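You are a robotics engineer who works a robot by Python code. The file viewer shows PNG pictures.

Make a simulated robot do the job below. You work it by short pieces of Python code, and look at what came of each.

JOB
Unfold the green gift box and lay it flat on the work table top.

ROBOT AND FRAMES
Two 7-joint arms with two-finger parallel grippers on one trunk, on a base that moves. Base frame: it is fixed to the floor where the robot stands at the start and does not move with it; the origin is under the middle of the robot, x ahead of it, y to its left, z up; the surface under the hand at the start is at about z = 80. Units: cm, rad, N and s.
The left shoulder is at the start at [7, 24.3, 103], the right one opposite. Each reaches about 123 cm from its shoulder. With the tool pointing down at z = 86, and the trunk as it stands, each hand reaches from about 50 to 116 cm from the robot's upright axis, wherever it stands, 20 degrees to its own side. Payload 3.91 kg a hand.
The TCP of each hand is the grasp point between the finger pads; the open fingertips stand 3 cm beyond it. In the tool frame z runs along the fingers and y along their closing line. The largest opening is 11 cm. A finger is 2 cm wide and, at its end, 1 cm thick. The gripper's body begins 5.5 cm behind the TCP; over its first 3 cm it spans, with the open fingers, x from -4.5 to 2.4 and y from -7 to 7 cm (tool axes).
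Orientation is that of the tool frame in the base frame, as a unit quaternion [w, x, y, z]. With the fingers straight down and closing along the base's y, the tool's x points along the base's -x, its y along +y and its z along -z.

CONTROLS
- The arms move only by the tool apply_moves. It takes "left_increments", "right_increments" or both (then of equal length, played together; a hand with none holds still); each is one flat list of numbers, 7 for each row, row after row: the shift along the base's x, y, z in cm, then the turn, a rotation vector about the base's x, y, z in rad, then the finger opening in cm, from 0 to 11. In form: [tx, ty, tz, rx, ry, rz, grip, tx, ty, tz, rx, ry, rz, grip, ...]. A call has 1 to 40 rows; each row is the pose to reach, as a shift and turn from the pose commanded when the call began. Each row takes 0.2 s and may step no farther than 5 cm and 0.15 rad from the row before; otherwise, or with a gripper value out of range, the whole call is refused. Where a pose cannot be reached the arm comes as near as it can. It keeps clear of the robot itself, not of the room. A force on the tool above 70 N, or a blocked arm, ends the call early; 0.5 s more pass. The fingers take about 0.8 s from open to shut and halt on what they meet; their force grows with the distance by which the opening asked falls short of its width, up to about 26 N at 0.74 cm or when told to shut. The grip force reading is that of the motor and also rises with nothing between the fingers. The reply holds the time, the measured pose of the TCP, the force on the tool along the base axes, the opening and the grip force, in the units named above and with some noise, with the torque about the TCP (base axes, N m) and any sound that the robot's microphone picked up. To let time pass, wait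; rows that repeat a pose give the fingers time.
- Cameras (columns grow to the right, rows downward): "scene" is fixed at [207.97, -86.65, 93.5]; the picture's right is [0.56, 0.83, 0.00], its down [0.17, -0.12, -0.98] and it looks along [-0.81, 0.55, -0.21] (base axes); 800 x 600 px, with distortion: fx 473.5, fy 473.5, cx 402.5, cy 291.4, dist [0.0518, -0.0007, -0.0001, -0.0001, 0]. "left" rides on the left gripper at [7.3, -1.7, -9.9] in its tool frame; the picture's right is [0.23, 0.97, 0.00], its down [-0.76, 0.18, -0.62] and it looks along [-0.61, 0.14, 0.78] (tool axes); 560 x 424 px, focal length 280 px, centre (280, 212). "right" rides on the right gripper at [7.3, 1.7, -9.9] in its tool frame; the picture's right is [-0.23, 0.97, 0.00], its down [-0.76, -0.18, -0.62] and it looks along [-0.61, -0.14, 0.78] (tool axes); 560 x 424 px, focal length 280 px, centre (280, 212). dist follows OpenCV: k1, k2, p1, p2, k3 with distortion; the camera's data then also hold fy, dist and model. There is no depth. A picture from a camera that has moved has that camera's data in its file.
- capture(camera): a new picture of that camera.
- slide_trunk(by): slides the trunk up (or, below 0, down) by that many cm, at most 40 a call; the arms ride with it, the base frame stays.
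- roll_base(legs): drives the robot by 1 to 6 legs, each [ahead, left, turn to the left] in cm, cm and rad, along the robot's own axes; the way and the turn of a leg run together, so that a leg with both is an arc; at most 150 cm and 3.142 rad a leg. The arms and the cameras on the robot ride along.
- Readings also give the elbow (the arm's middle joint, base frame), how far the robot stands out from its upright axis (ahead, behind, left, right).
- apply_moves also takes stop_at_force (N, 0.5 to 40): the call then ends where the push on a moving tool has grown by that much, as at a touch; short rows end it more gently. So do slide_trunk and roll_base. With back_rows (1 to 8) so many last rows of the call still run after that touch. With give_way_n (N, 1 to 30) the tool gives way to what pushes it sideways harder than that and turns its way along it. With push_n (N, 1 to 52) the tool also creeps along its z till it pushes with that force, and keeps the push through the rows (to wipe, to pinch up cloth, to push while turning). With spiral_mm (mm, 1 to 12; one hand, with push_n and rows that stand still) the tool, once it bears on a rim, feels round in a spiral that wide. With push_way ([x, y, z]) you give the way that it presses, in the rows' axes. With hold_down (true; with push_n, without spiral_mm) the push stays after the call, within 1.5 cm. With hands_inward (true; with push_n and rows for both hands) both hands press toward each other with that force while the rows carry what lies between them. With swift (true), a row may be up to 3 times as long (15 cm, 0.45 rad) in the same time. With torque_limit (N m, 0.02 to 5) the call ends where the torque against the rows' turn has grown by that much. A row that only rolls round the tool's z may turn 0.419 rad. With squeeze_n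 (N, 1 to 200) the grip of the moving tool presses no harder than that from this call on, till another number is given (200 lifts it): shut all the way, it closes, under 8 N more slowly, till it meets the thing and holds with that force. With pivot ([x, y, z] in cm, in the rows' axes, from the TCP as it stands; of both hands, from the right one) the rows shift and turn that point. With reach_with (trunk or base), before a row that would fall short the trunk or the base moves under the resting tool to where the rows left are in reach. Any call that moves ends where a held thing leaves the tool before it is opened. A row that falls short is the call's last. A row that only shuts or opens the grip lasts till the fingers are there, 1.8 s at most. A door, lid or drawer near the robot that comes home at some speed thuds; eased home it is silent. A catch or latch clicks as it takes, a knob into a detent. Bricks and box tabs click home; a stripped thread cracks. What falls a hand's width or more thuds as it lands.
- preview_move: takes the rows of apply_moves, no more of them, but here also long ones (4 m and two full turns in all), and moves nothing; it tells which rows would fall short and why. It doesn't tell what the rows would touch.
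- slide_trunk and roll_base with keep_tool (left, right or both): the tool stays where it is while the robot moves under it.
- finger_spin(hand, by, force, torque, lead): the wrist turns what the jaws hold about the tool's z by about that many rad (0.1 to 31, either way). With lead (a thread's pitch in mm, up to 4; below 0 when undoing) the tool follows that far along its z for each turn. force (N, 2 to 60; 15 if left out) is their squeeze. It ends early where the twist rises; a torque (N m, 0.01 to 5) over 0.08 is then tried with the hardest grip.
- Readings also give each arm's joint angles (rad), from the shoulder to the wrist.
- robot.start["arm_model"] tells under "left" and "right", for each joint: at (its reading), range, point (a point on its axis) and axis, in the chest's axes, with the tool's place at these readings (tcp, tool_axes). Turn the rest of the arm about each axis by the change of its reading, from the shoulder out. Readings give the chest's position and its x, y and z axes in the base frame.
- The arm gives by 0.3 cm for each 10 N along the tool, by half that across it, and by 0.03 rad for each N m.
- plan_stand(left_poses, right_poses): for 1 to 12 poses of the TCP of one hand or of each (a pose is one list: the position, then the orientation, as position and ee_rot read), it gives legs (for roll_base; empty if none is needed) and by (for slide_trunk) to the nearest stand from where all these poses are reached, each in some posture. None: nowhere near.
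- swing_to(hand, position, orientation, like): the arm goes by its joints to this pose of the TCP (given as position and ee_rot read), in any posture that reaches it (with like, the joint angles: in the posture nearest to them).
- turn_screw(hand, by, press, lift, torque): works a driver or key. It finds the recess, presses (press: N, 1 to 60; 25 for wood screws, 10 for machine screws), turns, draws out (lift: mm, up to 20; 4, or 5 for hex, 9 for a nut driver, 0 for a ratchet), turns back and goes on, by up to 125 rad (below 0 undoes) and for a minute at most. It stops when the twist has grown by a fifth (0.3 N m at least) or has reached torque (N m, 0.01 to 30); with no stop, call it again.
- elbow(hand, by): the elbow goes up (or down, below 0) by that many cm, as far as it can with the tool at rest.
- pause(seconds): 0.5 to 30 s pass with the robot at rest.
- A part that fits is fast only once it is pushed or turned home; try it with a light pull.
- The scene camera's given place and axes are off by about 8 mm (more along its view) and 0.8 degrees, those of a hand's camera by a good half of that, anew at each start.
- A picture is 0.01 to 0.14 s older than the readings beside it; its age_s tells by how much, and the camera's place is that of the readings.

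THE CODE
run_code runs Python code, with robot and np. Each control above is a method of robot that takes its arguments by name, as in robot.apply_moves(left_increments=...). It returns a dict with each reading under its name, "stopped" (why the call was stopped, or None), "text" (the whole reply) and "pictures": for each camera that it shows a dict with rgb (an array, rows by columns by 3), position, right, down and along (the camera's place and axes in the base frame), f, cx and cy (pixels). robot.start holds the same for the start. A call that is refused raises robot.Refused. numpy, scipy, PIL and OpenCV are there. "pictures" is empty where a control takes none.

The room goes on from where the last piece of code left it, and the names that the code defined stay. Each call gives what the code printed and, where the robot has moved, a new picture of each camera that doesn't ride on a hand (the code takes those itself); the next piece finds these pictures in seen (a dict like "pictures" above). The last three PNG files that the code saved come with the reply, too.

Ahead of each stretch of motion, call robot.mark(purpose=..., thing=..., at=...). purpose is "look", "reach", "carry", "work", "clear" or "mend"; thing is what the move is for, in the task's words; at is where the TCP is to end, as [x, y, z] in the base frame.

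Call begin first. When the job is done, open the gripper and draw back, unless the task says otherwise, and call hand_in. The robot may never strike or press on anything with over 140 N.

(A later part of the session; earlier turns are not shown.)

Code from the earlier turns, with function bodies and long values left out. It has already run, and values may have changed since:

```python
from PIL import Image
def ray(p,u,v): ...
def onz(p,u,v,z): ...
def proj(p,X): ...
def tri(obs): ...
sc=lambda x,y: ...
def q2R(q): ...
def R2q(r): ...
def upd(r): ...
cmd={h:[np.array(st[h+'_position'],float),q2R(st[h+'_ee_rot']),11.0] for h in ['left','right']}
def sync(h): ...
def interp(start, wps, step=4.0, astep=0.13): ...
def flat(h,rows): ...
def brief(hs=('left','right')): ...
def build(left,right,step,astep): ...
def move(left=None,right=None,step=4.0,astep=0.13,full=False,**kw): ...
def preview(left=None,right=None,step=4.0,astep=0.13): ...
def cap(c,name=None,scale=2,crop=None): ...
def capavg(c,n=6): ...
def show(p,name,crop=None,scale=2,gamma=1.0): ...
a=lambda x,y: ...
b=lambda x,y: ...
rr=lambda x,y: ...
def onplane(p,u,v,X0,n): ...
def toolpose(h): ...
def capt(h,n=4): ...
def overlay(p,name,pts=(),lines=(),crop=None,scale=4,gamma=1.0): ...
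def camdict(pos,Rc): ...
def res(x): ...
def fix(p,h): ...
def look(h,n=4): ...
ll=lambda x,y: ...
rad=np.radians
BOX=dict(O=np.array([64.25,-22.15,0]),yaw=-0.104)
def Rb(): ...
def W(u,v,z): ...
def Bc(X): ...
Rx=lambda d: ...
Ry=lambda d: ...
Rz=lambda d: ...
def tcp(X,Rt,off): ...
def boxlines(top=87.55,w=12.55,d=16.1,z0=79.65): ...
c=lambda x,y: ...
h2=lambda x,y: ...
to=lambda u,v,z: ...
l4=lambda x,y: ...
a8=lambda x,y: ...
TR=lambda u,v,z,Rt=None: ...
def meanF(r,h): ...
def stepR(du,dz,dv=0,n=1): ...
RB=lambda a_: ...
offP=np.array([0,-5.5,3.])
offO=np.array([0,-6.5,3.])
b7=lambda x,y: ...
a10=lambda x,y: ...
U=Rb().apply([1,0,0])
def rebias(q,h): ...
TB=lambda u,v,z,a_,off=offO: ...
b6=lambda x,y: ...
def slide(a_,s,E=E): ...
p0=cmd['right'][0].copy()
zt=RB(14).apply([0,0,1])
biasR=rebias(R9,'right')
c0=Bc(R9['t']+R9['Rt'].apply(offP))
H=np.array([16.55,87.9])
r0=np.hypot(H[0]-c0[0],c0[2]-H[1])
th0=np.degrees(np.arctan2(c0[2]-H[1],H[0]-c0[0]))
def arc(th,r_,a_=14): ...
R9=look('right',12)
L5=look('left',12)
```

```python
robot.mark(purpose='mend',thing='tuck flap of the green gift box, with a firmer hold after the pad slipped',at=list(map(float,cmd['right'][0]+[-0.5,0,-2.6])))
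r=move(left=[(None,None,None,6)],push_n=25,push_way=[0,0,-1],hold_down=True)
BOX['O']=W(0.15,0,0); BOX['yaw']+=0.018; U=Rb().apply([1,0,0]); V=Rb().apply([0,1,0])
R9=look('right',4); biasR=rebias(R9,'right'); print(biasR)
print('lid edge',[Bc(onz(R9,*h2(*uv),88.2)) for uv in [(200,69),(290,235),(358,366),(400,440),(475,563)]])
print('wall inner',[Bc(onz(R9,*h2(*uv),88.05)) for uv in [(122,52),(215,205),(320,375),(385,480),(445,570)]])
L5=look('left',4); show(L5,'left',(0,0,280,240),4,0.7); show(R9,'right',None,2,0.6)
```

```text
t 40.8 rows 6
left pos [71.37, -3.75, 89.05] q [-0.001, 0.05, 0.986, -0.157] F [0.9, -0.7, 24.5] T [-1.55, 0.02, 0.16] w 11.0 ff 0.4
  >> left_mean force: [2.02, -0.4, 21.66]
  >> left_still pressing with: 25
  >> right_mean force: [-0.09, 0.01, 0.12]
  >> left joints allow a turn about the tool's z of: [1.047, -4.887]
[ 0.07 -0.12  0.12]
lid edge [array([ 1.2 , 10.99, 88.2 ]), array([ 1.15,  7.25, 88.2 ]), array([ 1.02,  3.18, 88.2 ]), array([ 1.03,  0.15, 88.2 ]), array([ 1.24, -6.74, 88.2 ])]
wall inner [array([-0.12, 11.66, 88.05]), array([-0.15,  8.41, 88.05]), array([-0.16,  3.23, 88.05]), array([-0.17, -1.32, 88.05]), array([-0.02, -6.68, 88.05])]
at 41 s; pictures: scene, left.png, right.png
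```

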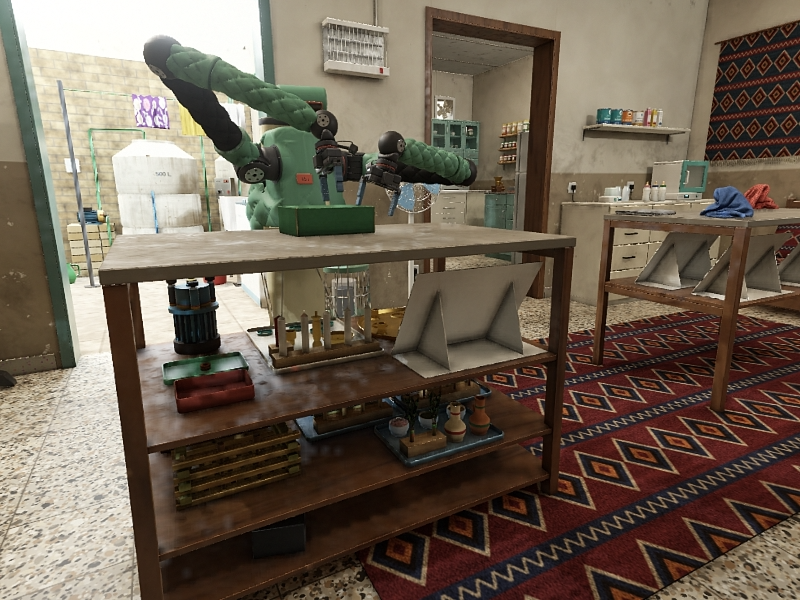

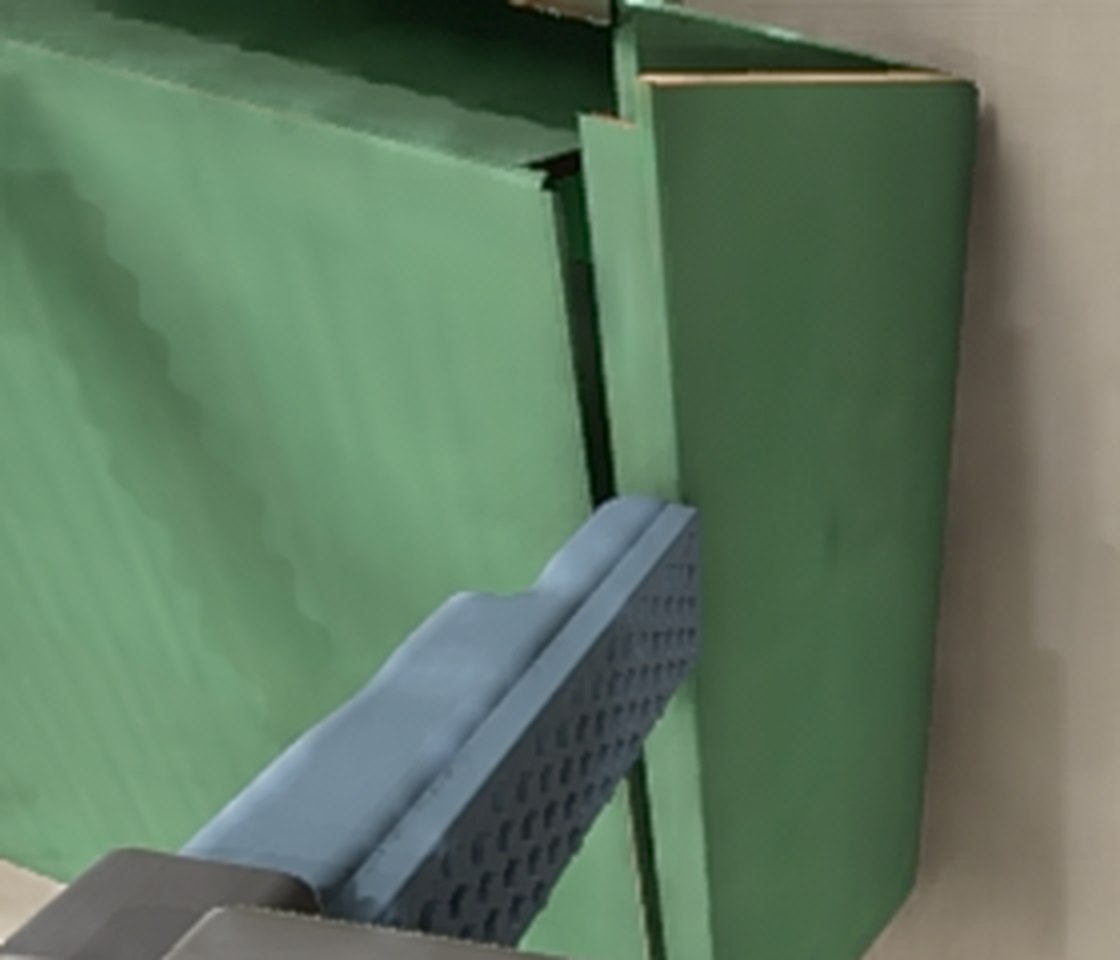

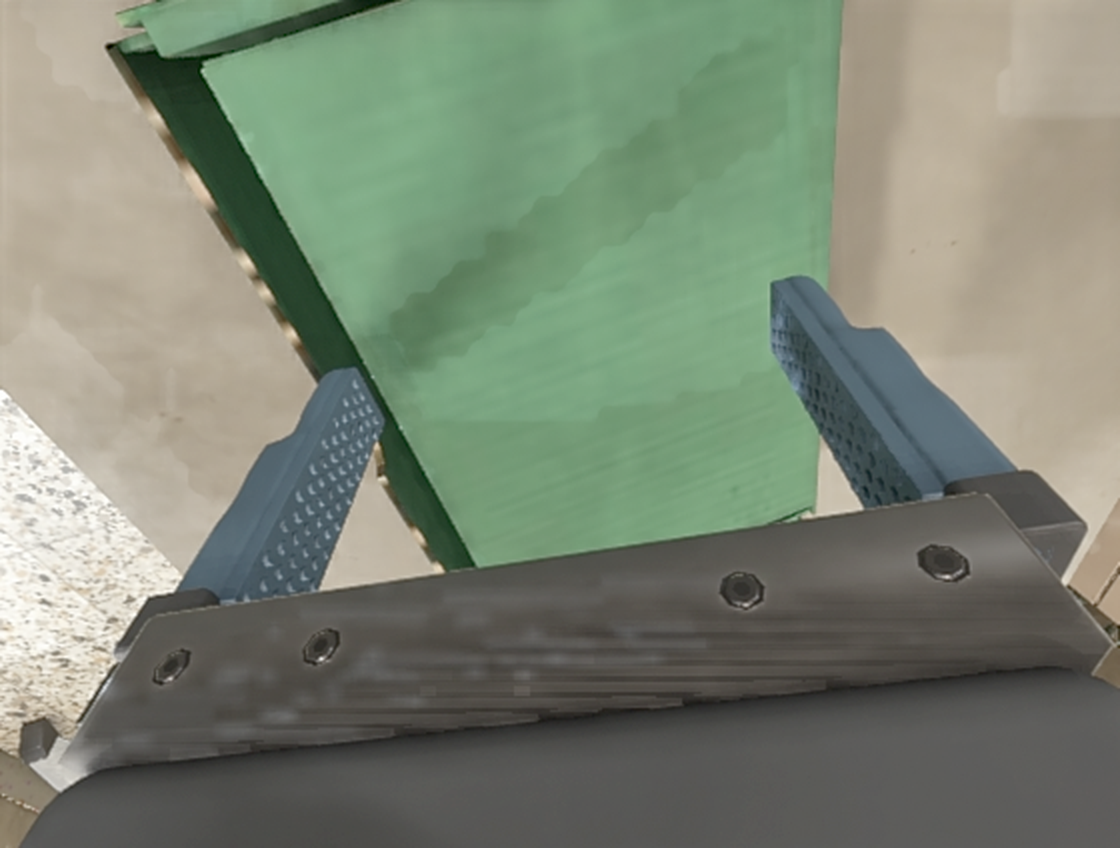

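```python
def state(h='right',off=None,r=None):
    q=look(h,3); print('== pt',Bc(q['t']+q['Rt'].apply(offP if off is None else off)),'F',meanF(r,h) if r else '')
    return q
r=move(right=[(TB(-0.02,3.2,88.6,11),RB(11),None,2),(TB(-0.05,3.2,87.6,11),None,None,3),(TB(-0.25,3.2,87.2,11),None,None,2),(TB(-0.15,3.2,86.55,11),None,None,3),(None,None,None,3)],stop_at_force=8)
q=state(r=r)
show(q,'a',(90,110,250,290),6,0.55)
L5=look('left',4); show(L5,'left',(0,0,280,240),4,0.7)
```

```text
STOPPED stopped in row 10 (right hand): the force on the tool changed by as much as was asked; the commanded pose now lies on the row's line, as far along as the tool got
t 43.4 rows 13
right pos [70.78, -19.25, 91.28] q [0.072, 0.722, 0.685, 0.071] F [4.3, -1.1, -2.0] T [-0.03, -0.15, 0.01] w 10.93 ff 0.0
  >> left_still pressing with: 25
  >> right joints allow a turn about the tool's z of: [3.316, -2.618]
  >> stopped in row 10 (right hand): the force on the tool changed by as much as was asked; the commanded pose now lies on the row's line, as far along as the tool got
== pt [ 0.88  3.35 87.37] F [ 4.35 -0.89 -2.  ]
at 43 s; pictures: scene, a.png, left.png
```

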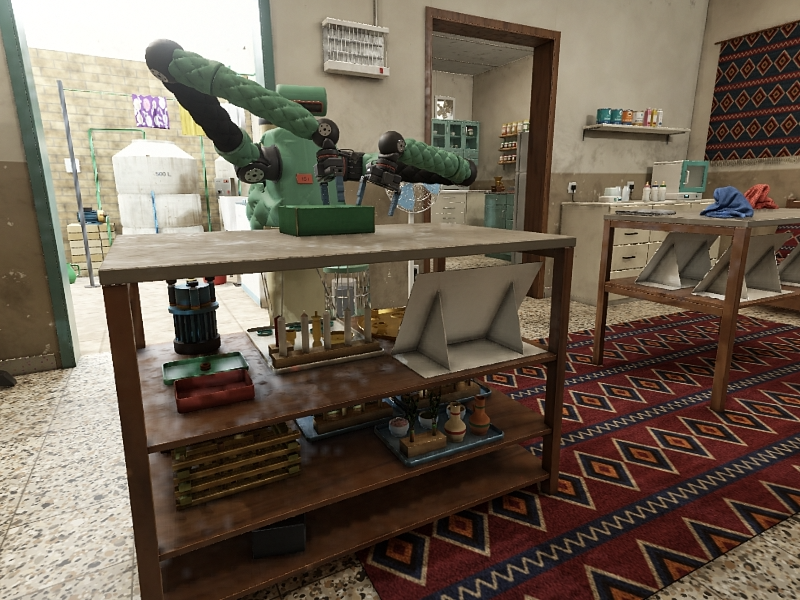

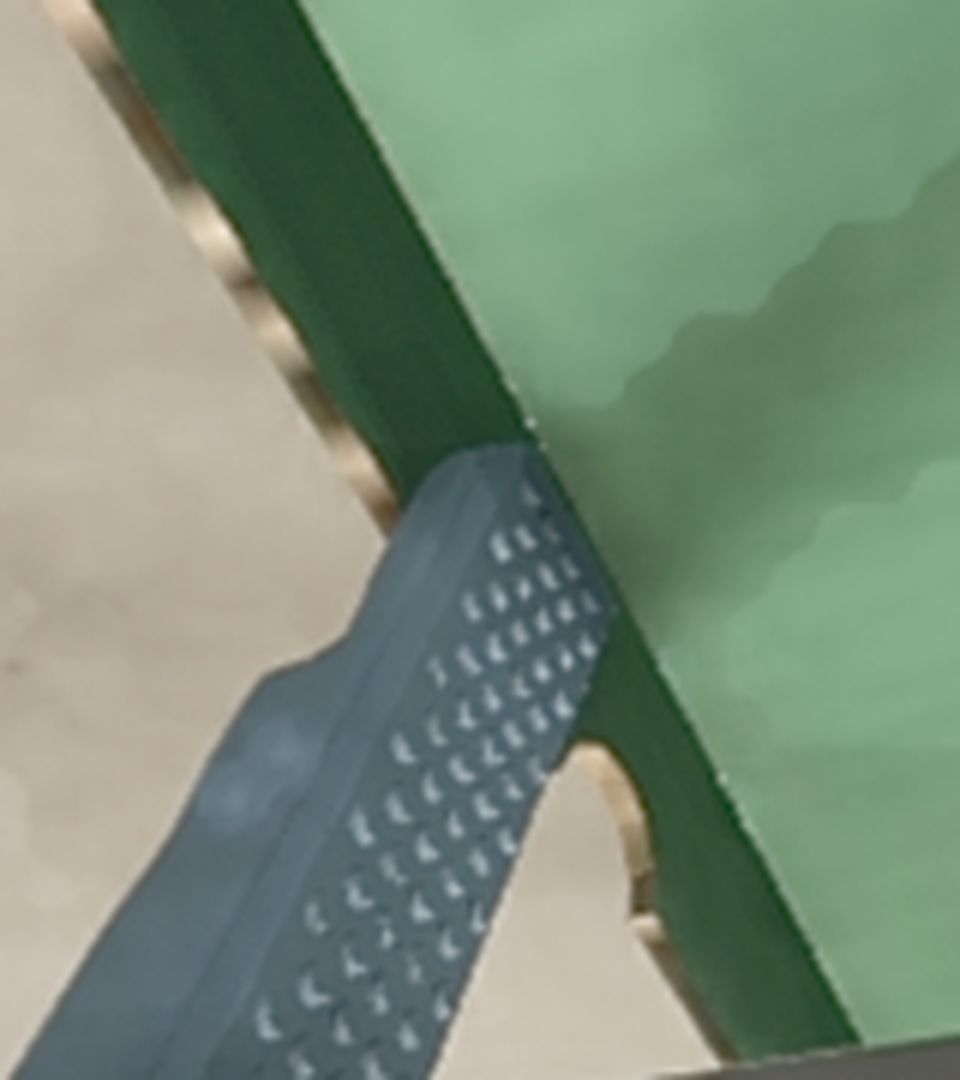

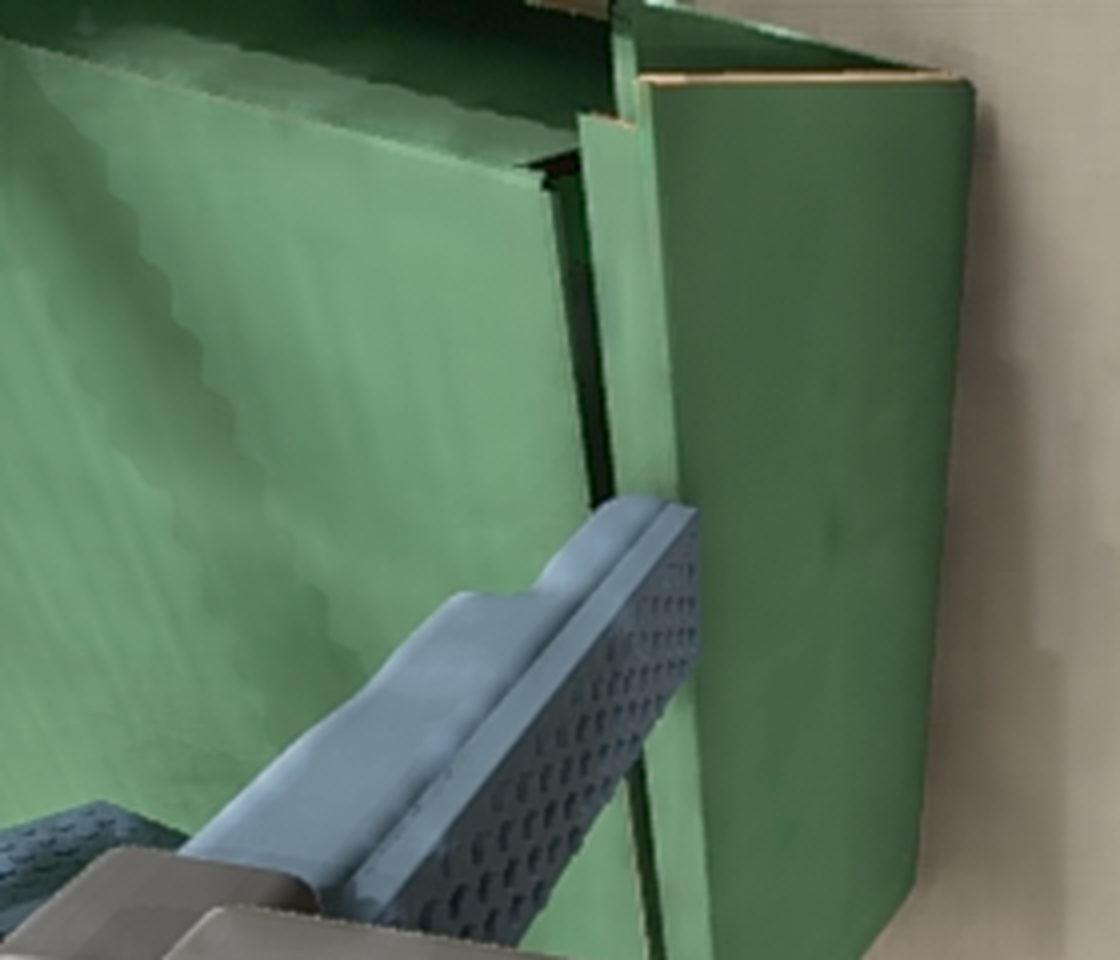

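```python
cmd['right'][1]=RB(11)
robot.mark(purpose='work',thing='lid of the green gift box: press the tuck flap and lift',at=list(map(float,cmd['right'][0]+[0.9,0,0.2])))
ims=[]
def stepB(du,dz,n=2):
    p0=cmd['right'][0].copy()
    r=move(right=[(p0+Rb().apply([du,0,dz]),None,None,n),(None,None,None,3)])
    q=state(r=r); l=look('left',3)
    g=lambda p,cr,s:Image.fromarray((255*(p['rgb']/255.)**0.55).astype(np.uint8)).crop(cr).resize(s,Image.LANCZOS)
    im=Image.new('RGB',(1300,480)); im.paste(g(l,(70,0,200,80),(780,480)),(0,0)); im.paste(g(q,(120,140,250,260),(520,480)),(780,0)); ims.append(im)
    return q
def sheet(name='a'):
    im=Image.new('RGB',(1300,480*len(ims))); [im.paste(x,(0,480*i)) for i,x in enumerate(ims)]; im.save(name+'.png')
stepB(0.3,-0.25); stepB(0.5,0.0); stepB(0.1,0.3); sheet()
```

```text
t 44.5 rows 5
right pos [70.87, -19.37, 91.09] q [0.069, 0.723, 0.684, 0.069] F [-2.4, 1.6, -0.6] T [0.06, 0.06, -0.02] w 10.99 ff 0.0
  >> left_mean force: [1.95, -0.48, 23.43]
  >> left_still pressing with: 25
  >> right_mean force: [-1.07, 0.47, -0.07]
  >> right joints allow a turn about the tool's z of: [3.316, -2.618]
== pt [ 0.94  3.34 87.29] F [-1.09  0.42 -0.07]
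t 45.6 rows 5
right pos [71.28, -19.44, 90.96] q [0.066, 0.721, 0.686, 0.066] F [-6.6, -0.5, 0.5] T [-0.03, 0.28, 0.1] w 10.99 ff 0.1
  >> left_mean force: [2.78, 0.44, 24.09]
  >> left_still pressing with: 25
  >> right_mean force: [-7.42, -0.99, -0.08]
  >> right joints allow a turn about the tool's z of: [3.316, -2.618]
== pt [ 1.31  3.09 87.23] F [-7.36 -1.34 -0.08]
t 46.7 rows 5
right pos [71.33, -19.43, 91.24] q [0.067, 0.721, 0.686, 0.066] F [-8.2, -1.0, 0.2] T [0.02, 0.29, 0.1] w 10.99 ff 0.1
  >> left_mean force: [2.15, 0.09, 24.16]
  >> left_still pressing with: 25
  >> right_mean force: [-8.43, -0.19, -0.81]
  >> right joints allow a turn about the tool's z of: [3.316, -2.618]
== pt [ 1.25  3.15 87.42] F [-8.41 -0.59 -0.81]
at 47 s; pictures: scene, a.png
```

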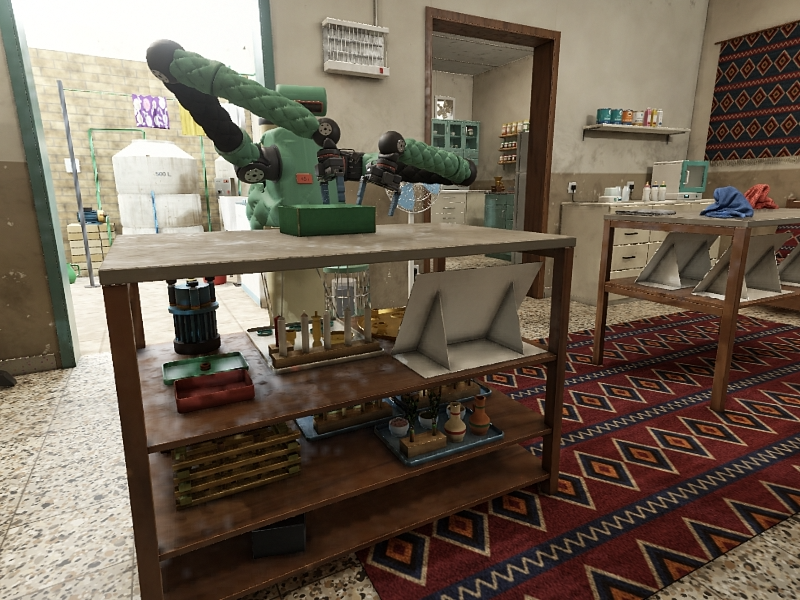

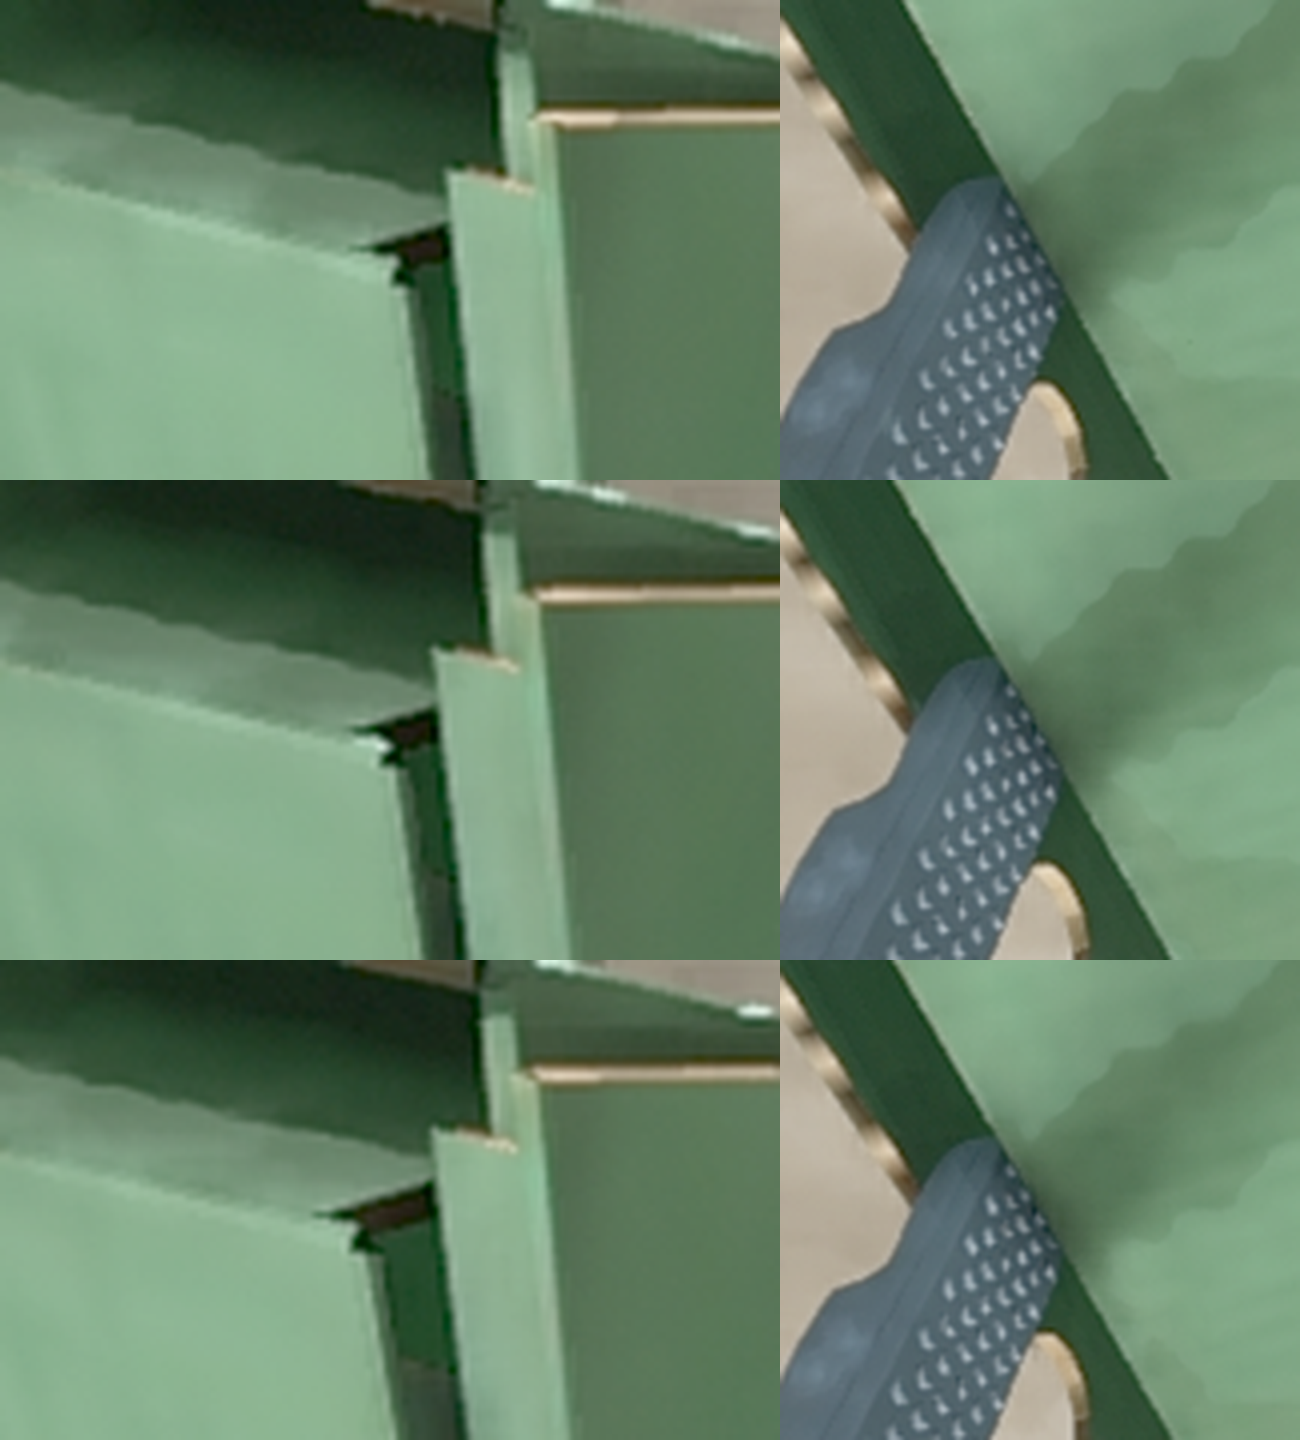

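```python
ims=[]
stepB(0.0,0.5); stepB(0.04,0.7); sheet()
```

```text
t 47.8 rows 5
right pos [71.41, -19.39, 91.57] q [0.066, 0.722, 0.686, 0.066] F [-8.6, -0.3, -0.5] T [-0.06, 0.31, 0.11] w 10.99 ff 0.1
  >> left_mean force: [1.94, 0.06, 23.84]
  >> left_still pressing with: 25
  >> right_mean force: [-7.94, -0.38, -0.62]
  >> right joints allow a turn about the tool's z of: [3.316, -2.618]
== pt [ 1.38  3.04 87.74] F [-7.91 -0.76 -0.62]
t 48.9 rows 5
right pos [71.35, -19.46, 92.42] q [0.067, 0.722, 0.686, 0.066] F [-6.6, -1.2, -0.8] T [-0.04, 0.18, 0.15] w 10.99 ff 0.0
  >> left_mean force: [2.19, 0.73, 24.39]
  >> left_still pressing with: 25
  >> right_mean force: [-6.05, -1.02, -0.62]
  >> right joints allow a turn about the tool's z of: [3.491, -2.618]
== pt [ 1.38  3.2  88.57] F [-5.99 -1.31 -0.62]
at 49 s; pictures: scene, a.png
```

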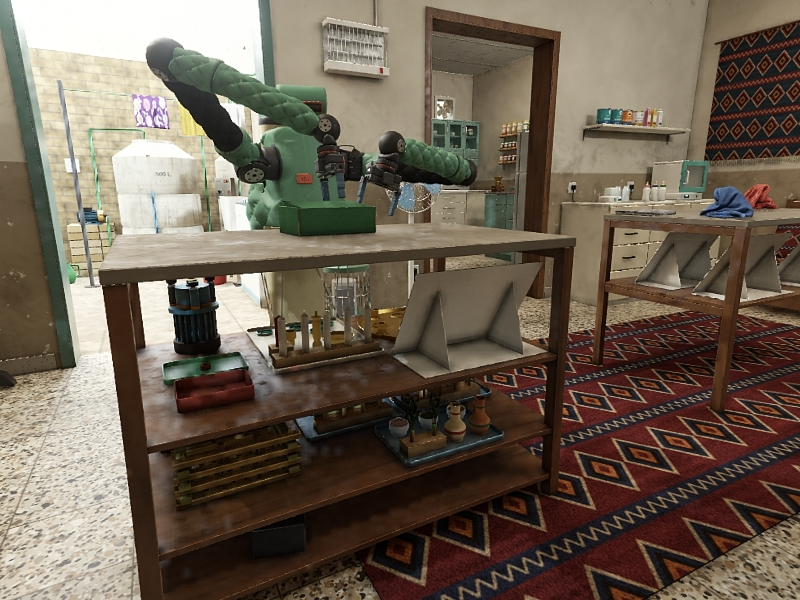

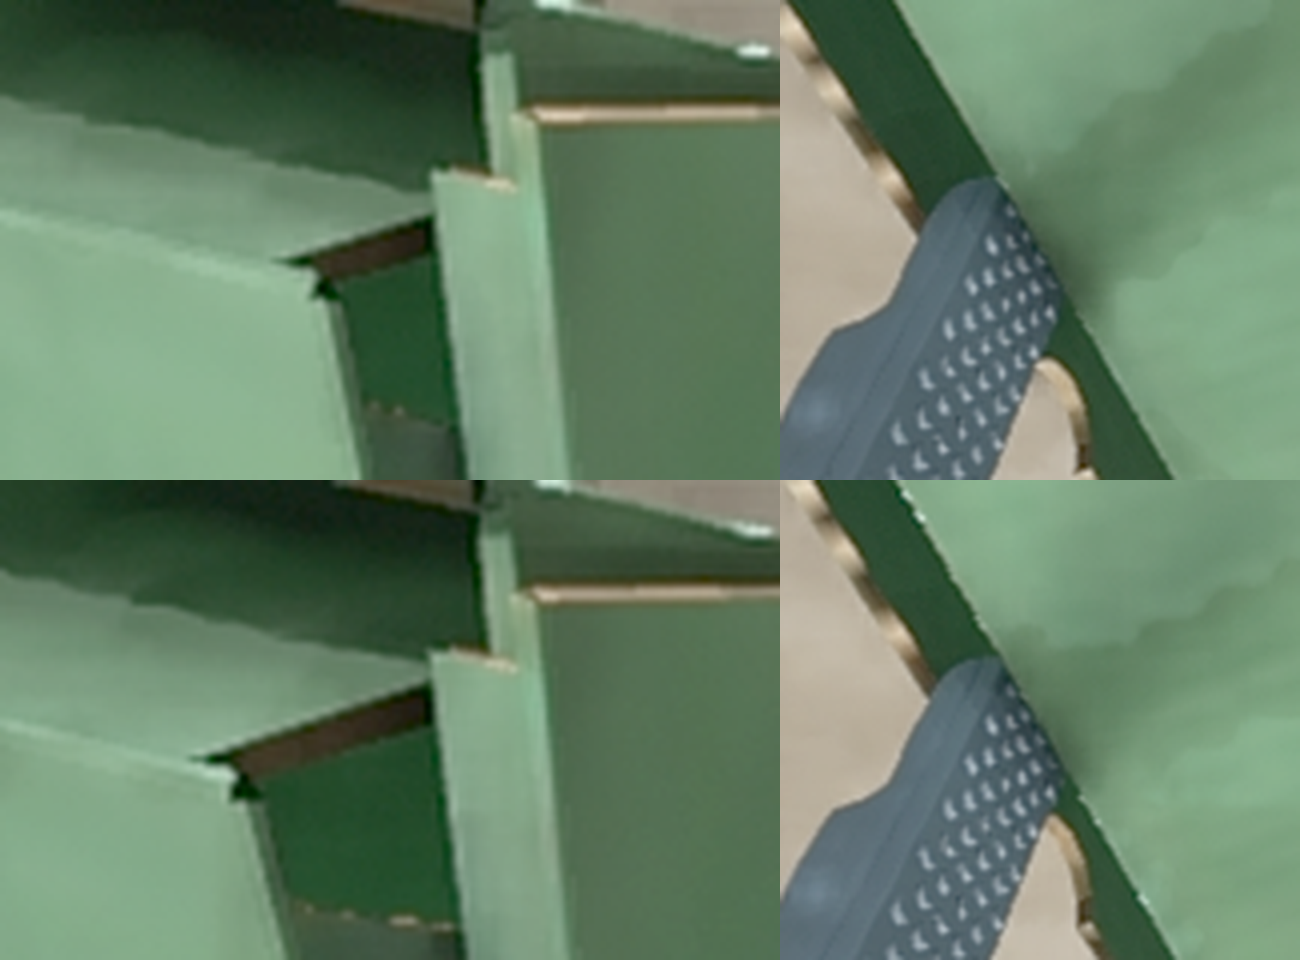

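```python
H=np.array([16.75,87.9]); 
pc=Bc(cmd['right'][0]+cmd['right'][1].apply(offP))   # commanded pad edge
pa=np.array([1.38,3.2,88.57]); db=pc-pa
rr_=np.hypot(H[0]-pa[0],pa[2]-H[1]); th=np.degrees(np.arctan2(pa[2]-H[1],H[0]-pa[0])); print(db,rr_,th)
def arcp(th,r_,a_=11): return (tcp(W(*(np.array([H[0]-r_*np.cos(rad(th)),3.2,H[1]+r_*np.sin(rad(th))])+db)),RB(a_),offP),RB(a_),None)
def radial(r,th):
    F=meanF(r,'right'); n=np.array([-np.cos(rad(th)),0,np.sin(rad(th))]); t=np.array([np.sin(rad(th)),0,np.cos(rad(th))])
    return F@n,F@t
robot.mark(purpose='work',thing='lid of the green gift box: swing it open',at=list(map(float,arcp(20,rr_)[0])))
ims=[]
def stage(th1,dr,a1=11,a0=11,k=2.5):
    global th,rr_
    n=int(np.ceil((th1-th)/k))
    r=move(right=[arcp(th+(th1-th)*i/n,rr_+dr*i/n,a0+(a1-a0)*i/n) for i in range(1,n+1)]+[(None,None,None,2)])
    th=th1; rr_+=dr
    N,T=radial(r,th); print('th',th,'r',rr_,'N',N,'T',T); return N,r
N,r=stage(10,-0.05)
if N>3:
    N,r=stage(20,float(np.clip((N-6.5)/17,-0.2,0.2)))
q=state(r=r); show(q,'right',None,2,0.6); L5=look('left',4); show(L5,'left',None,2,0.7)
```

```text
[ 0.4   0.14 -0.03] 15.38459619229572 2.496023731109673
t 50.2 rows 6
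right pos [71.54, -19.5, 94.47] q [0.067, 0.722, 0.686, 0.067] F [-6.1, 0.8, -0.5] T [-0.01, 0.17, 0.02] w 10.99 ff 0.3
  >> left_mean force: [2.66, -0.18, 24.2]
  >> left_still pressing with: 25
  >> right_mean force: [-5.3, -0.2, 0.29]
  >> right joints allow a turn about the tool's z of: [3.491, -2.618]
th 10 r 15.33459619229572 N 5.254376850196552 T -0.6320146880527462
t 51.5 rows 6
right pos [72.37, -19.42, 97.18] q [0.066, 0.72, 0.687, 0.066] F [-7.7, -0.8, 2.2] T [-0.01, 0.43, 0.16] w 10.99 ff 0.2
  >> left_mean force: [3.54, -0.13, 23.92]
  >> left_still pressing with: 25
  >> right_mean force: [-7.54, -0.97, 1.73]
  >> right joints allow a turn about the tool's z of: [3.491, -2.618]
th 20 r 15.261324242307282 N 7.625081240873158 T -0.9342750591561002
== pt [ 2.34  3.34 93.26] F [-7.48 -1.33  1.73]
at 52 s; pictures: scene, right.png, left.png
```

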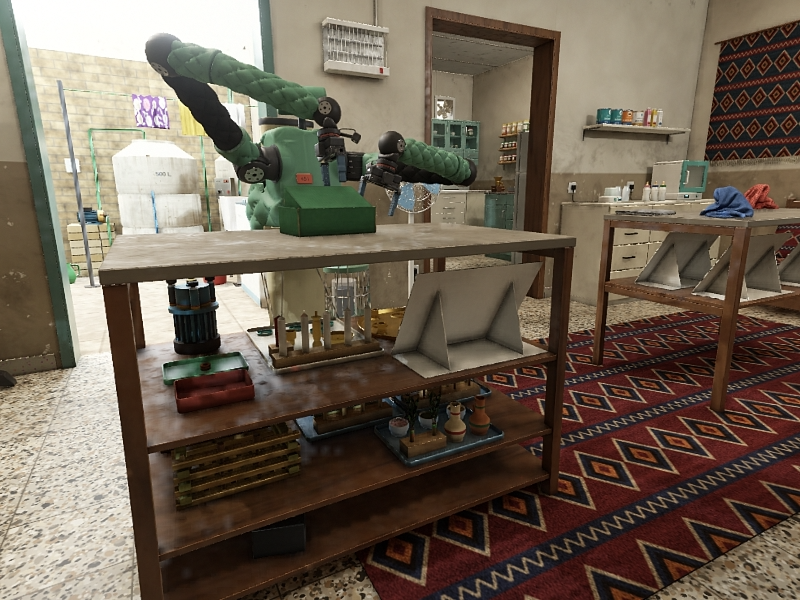

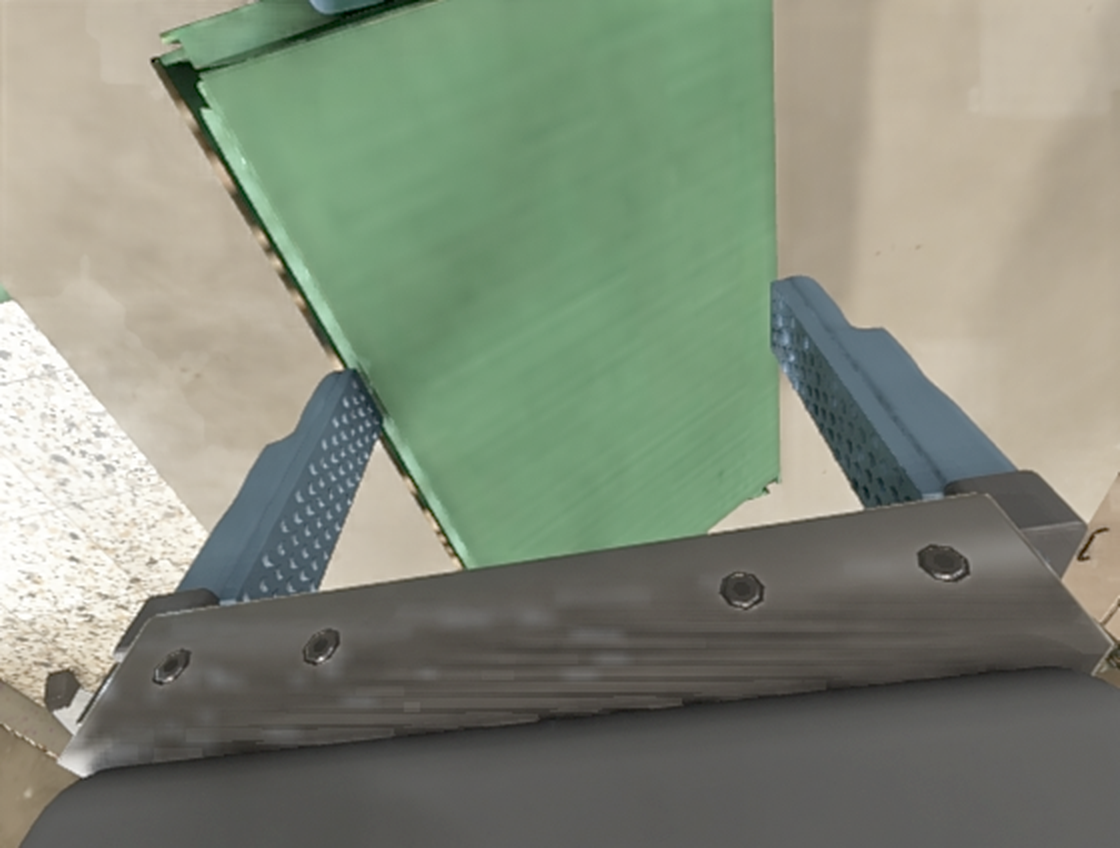

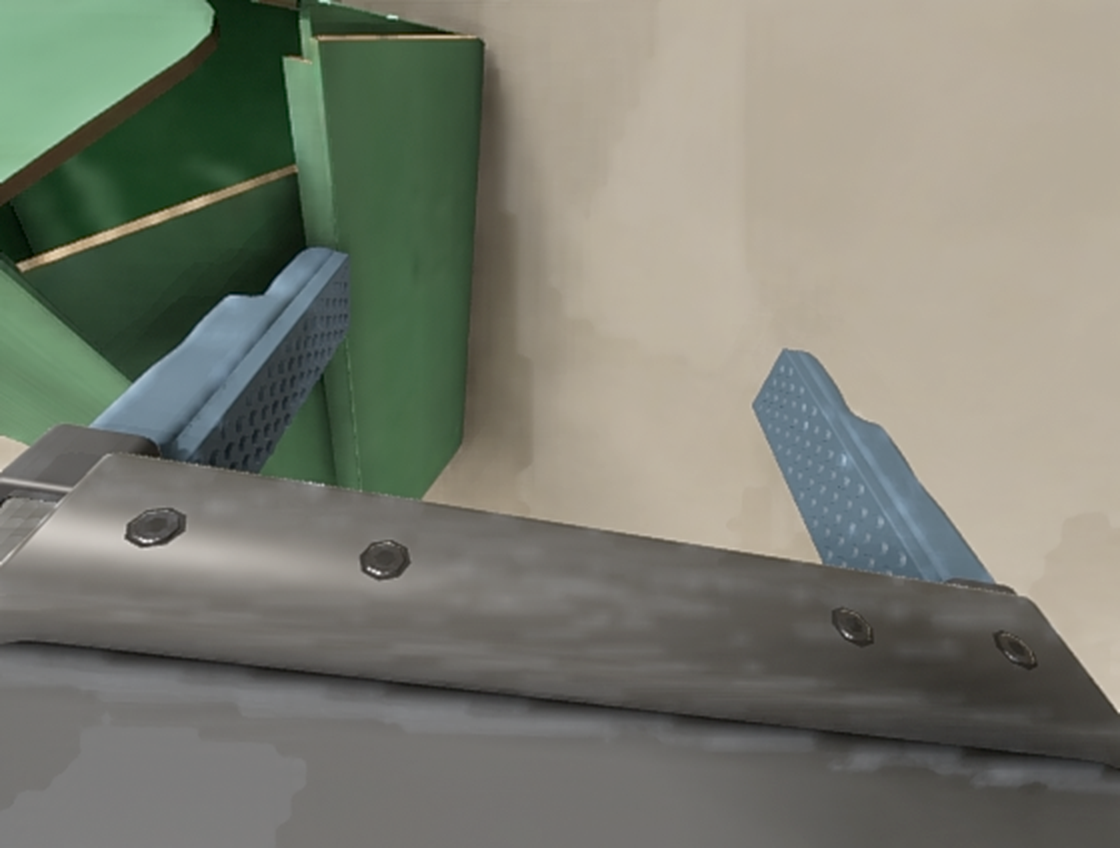

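```python
robot.mark(purpose='work',thing='lid of the green gift box: swing it open',at=list(map(float,arcp(55,rr_,0)[0])))
aa=11
for th1,a1 in [(31,8),(43,4),(55,0)]:
    N,r=stage(th1,float(np.clip((N-6.0)/22,-0.2,0.25)),a1,aa,k=3); aa=a1
    if N<2.5 or N>14: break
q=state(r=r); show(q,'right',None,2,0.6); L5=look('left',4); show(L5,'left',None,2,0.7)
```

```text
t 52.8 rows 6
right pos [73.82, -19.5, 99.64] q [0.045, 0.722, 0.689, 0.048] F [-8.1, -2.1, 3.6] T [-0.02, 0.48, 0.18] w 10.99 ff 0.1
  >> left_mean force: [3.01, -0.29, 24.03]
  >> left_still pressing with: 25
  >> right_mean force: [-8.71, -1.17, 4.14]
  >> right joints allow a turn about the tool's z of: [3.491, -2.443]
th 31 r 15.33519157143788 N 9.541465689791169 T -0.9032287163266827
t 54.4 rows 6
right pos [76.01, -19.45, 102.04] q [0.023, 0.722, 0.691, 0.02] F [-7.4, -1.2, 4.3] T [0.0, 0.46, 0.13] w 10.99 ff 0.2
  >> left_mean force: [3.41, -0.72, 24.29]
  >> left_still pressing with: 25
  >> right_mean force: [-5.88, -0.64, 4.51]
  >> right joints allow a turn about the tool's z of: [3.665, -2.443]
th 43 r 15.496167284610205 N 7.3487607467421885 T -0.6861834111986957
t 55.8 rows 6
right pos [78.6, -19.64, 103.82] q [-0.001, 0.723, 0.691, 0.001] F [-3.0, -0.7, 3.8] T [-0.02, 0.3, 0.05] w 10.99 ff 0.0
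  >> left_mean force: [2.65, -1.18, 24.27]
  >> left_still pressing with: 25
  >> right_mean force: [-3.49, 0.12, 2.85]
  >> right joints allow a turn about the tool's z of: [3.665, -2.269]
th 55 r 15.557474591280306 N 4.33736201098627 T -1.2255715429888818
== pt [  7.85   3.36 100.86] F [-3.49 -0.05  2.85]
at 56 s; pictures: scene, right.png, left.png
```

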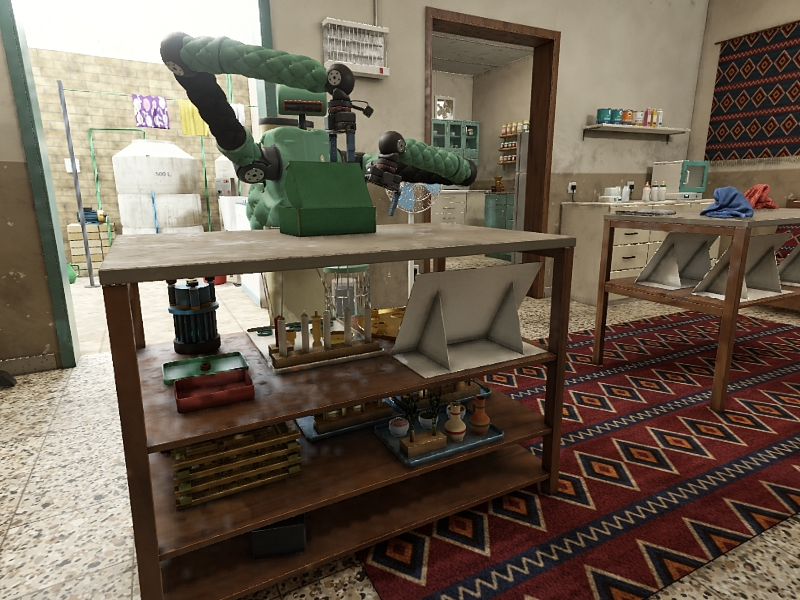

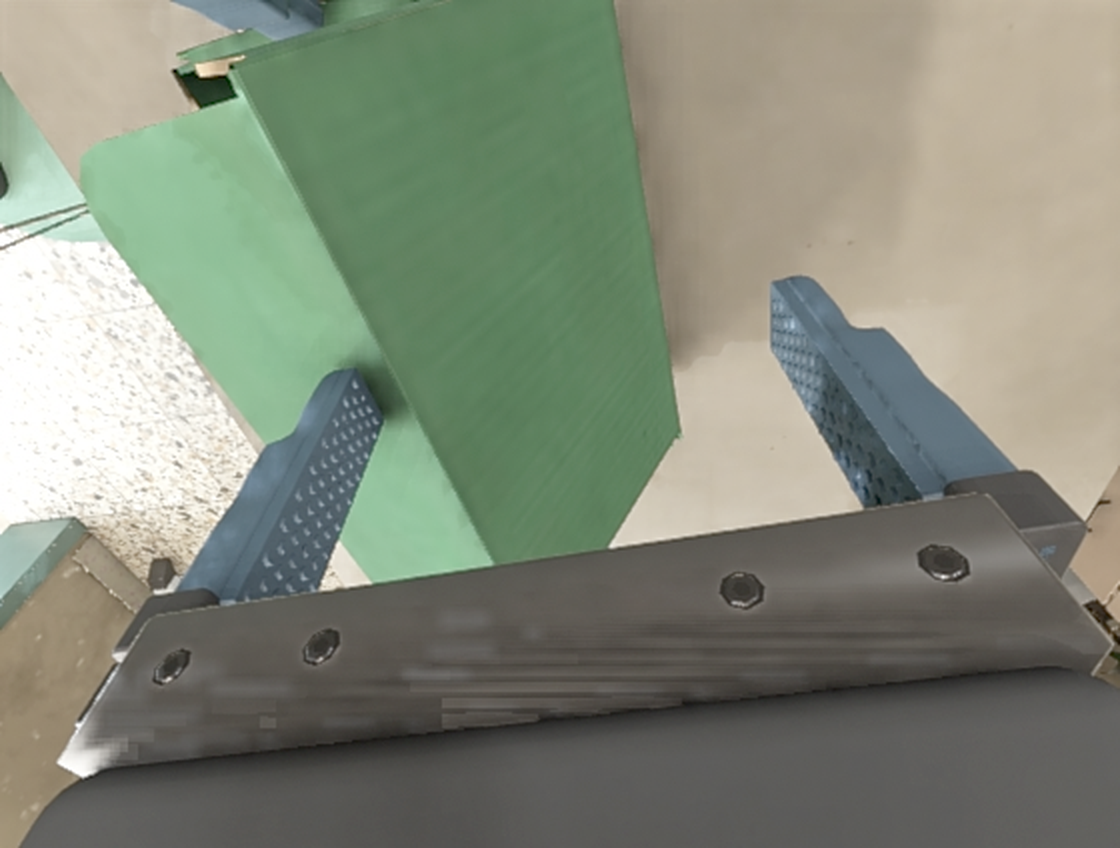

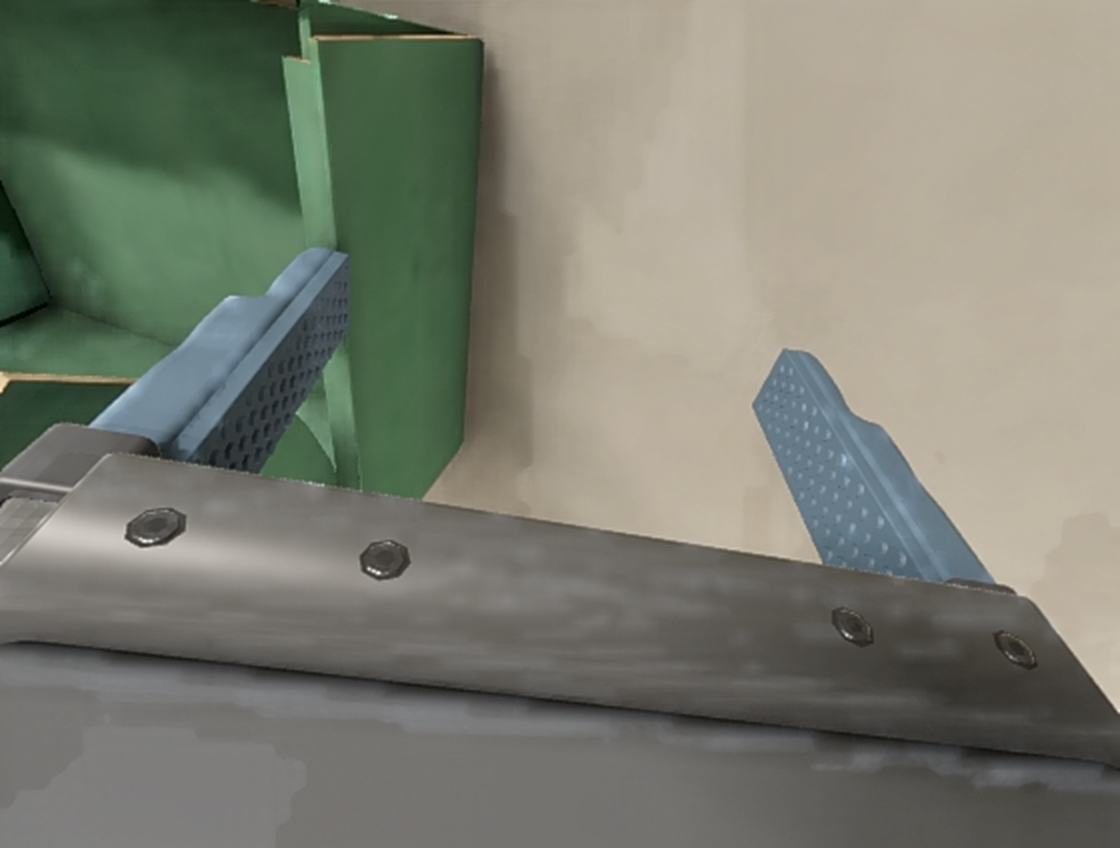

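```python
preview(right=[arcp(t_,rr_+0.3,-25*(t_-55)/65) for t_ in range(60,121,10)])
robot.mark(purpose='work',thing='lid of the green gift box: swing it past upright',at=list(map(float,arcp(120,rr_,-25)[0])))
ext=lambda t_,a_:0.8*max(0,np.sin(rad(t_+a_+20-90)))
for th1,a1 in [(68,-7),(81,-14),(94,-20)]:
    N,r=stage(th1,float(np.clip((N-5.5)/22,-0.25,0.25))+ext(th1,a1)-ext(th,aa),a1,aa,k=3.3); aa=a1
    if N<2.0 or N>14: break
q=state(r=r); show(q,'right',None,2,0.6); L5=look('left',4); show(L5,'left',None,2,0.7)
```

```text
right hand would fall short: row 4, 5, 6, 7 (row 4: joint 1, 2 at its end (1 is at the shoulder); short by 1.7 cm and 0.035 rad; another posture of the arm reaches the last pose; with reach_with the robot looks for a place from which the rows are in reach)
t 57.7 rows 6
right pos [82.13, -19.75, 104.55] q [-0.043, 0.723, 0.689, -0.041] F [0.7, 0.5, -0.3] T [-0.02, -0.01, -0.03] w 10.99 ff 0.1
  >> left_mean force: [2.5, -0.3, 24.44]
  >> left_still pressing with: 25
  >> right_mean force: [0.15, -0.12, 0.05]
  >> right joints allow a turn about the tool's z of: [3.665, -2.269]
th 68 r 15.5046274099615 N -0.011923982195972469 T 0.16298624970132217
== pt [ 11.32   3.41 102.28] F [ 0.16 -0.11  0.05]
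at 58 s; pictures: scene, right.png, left.png
```

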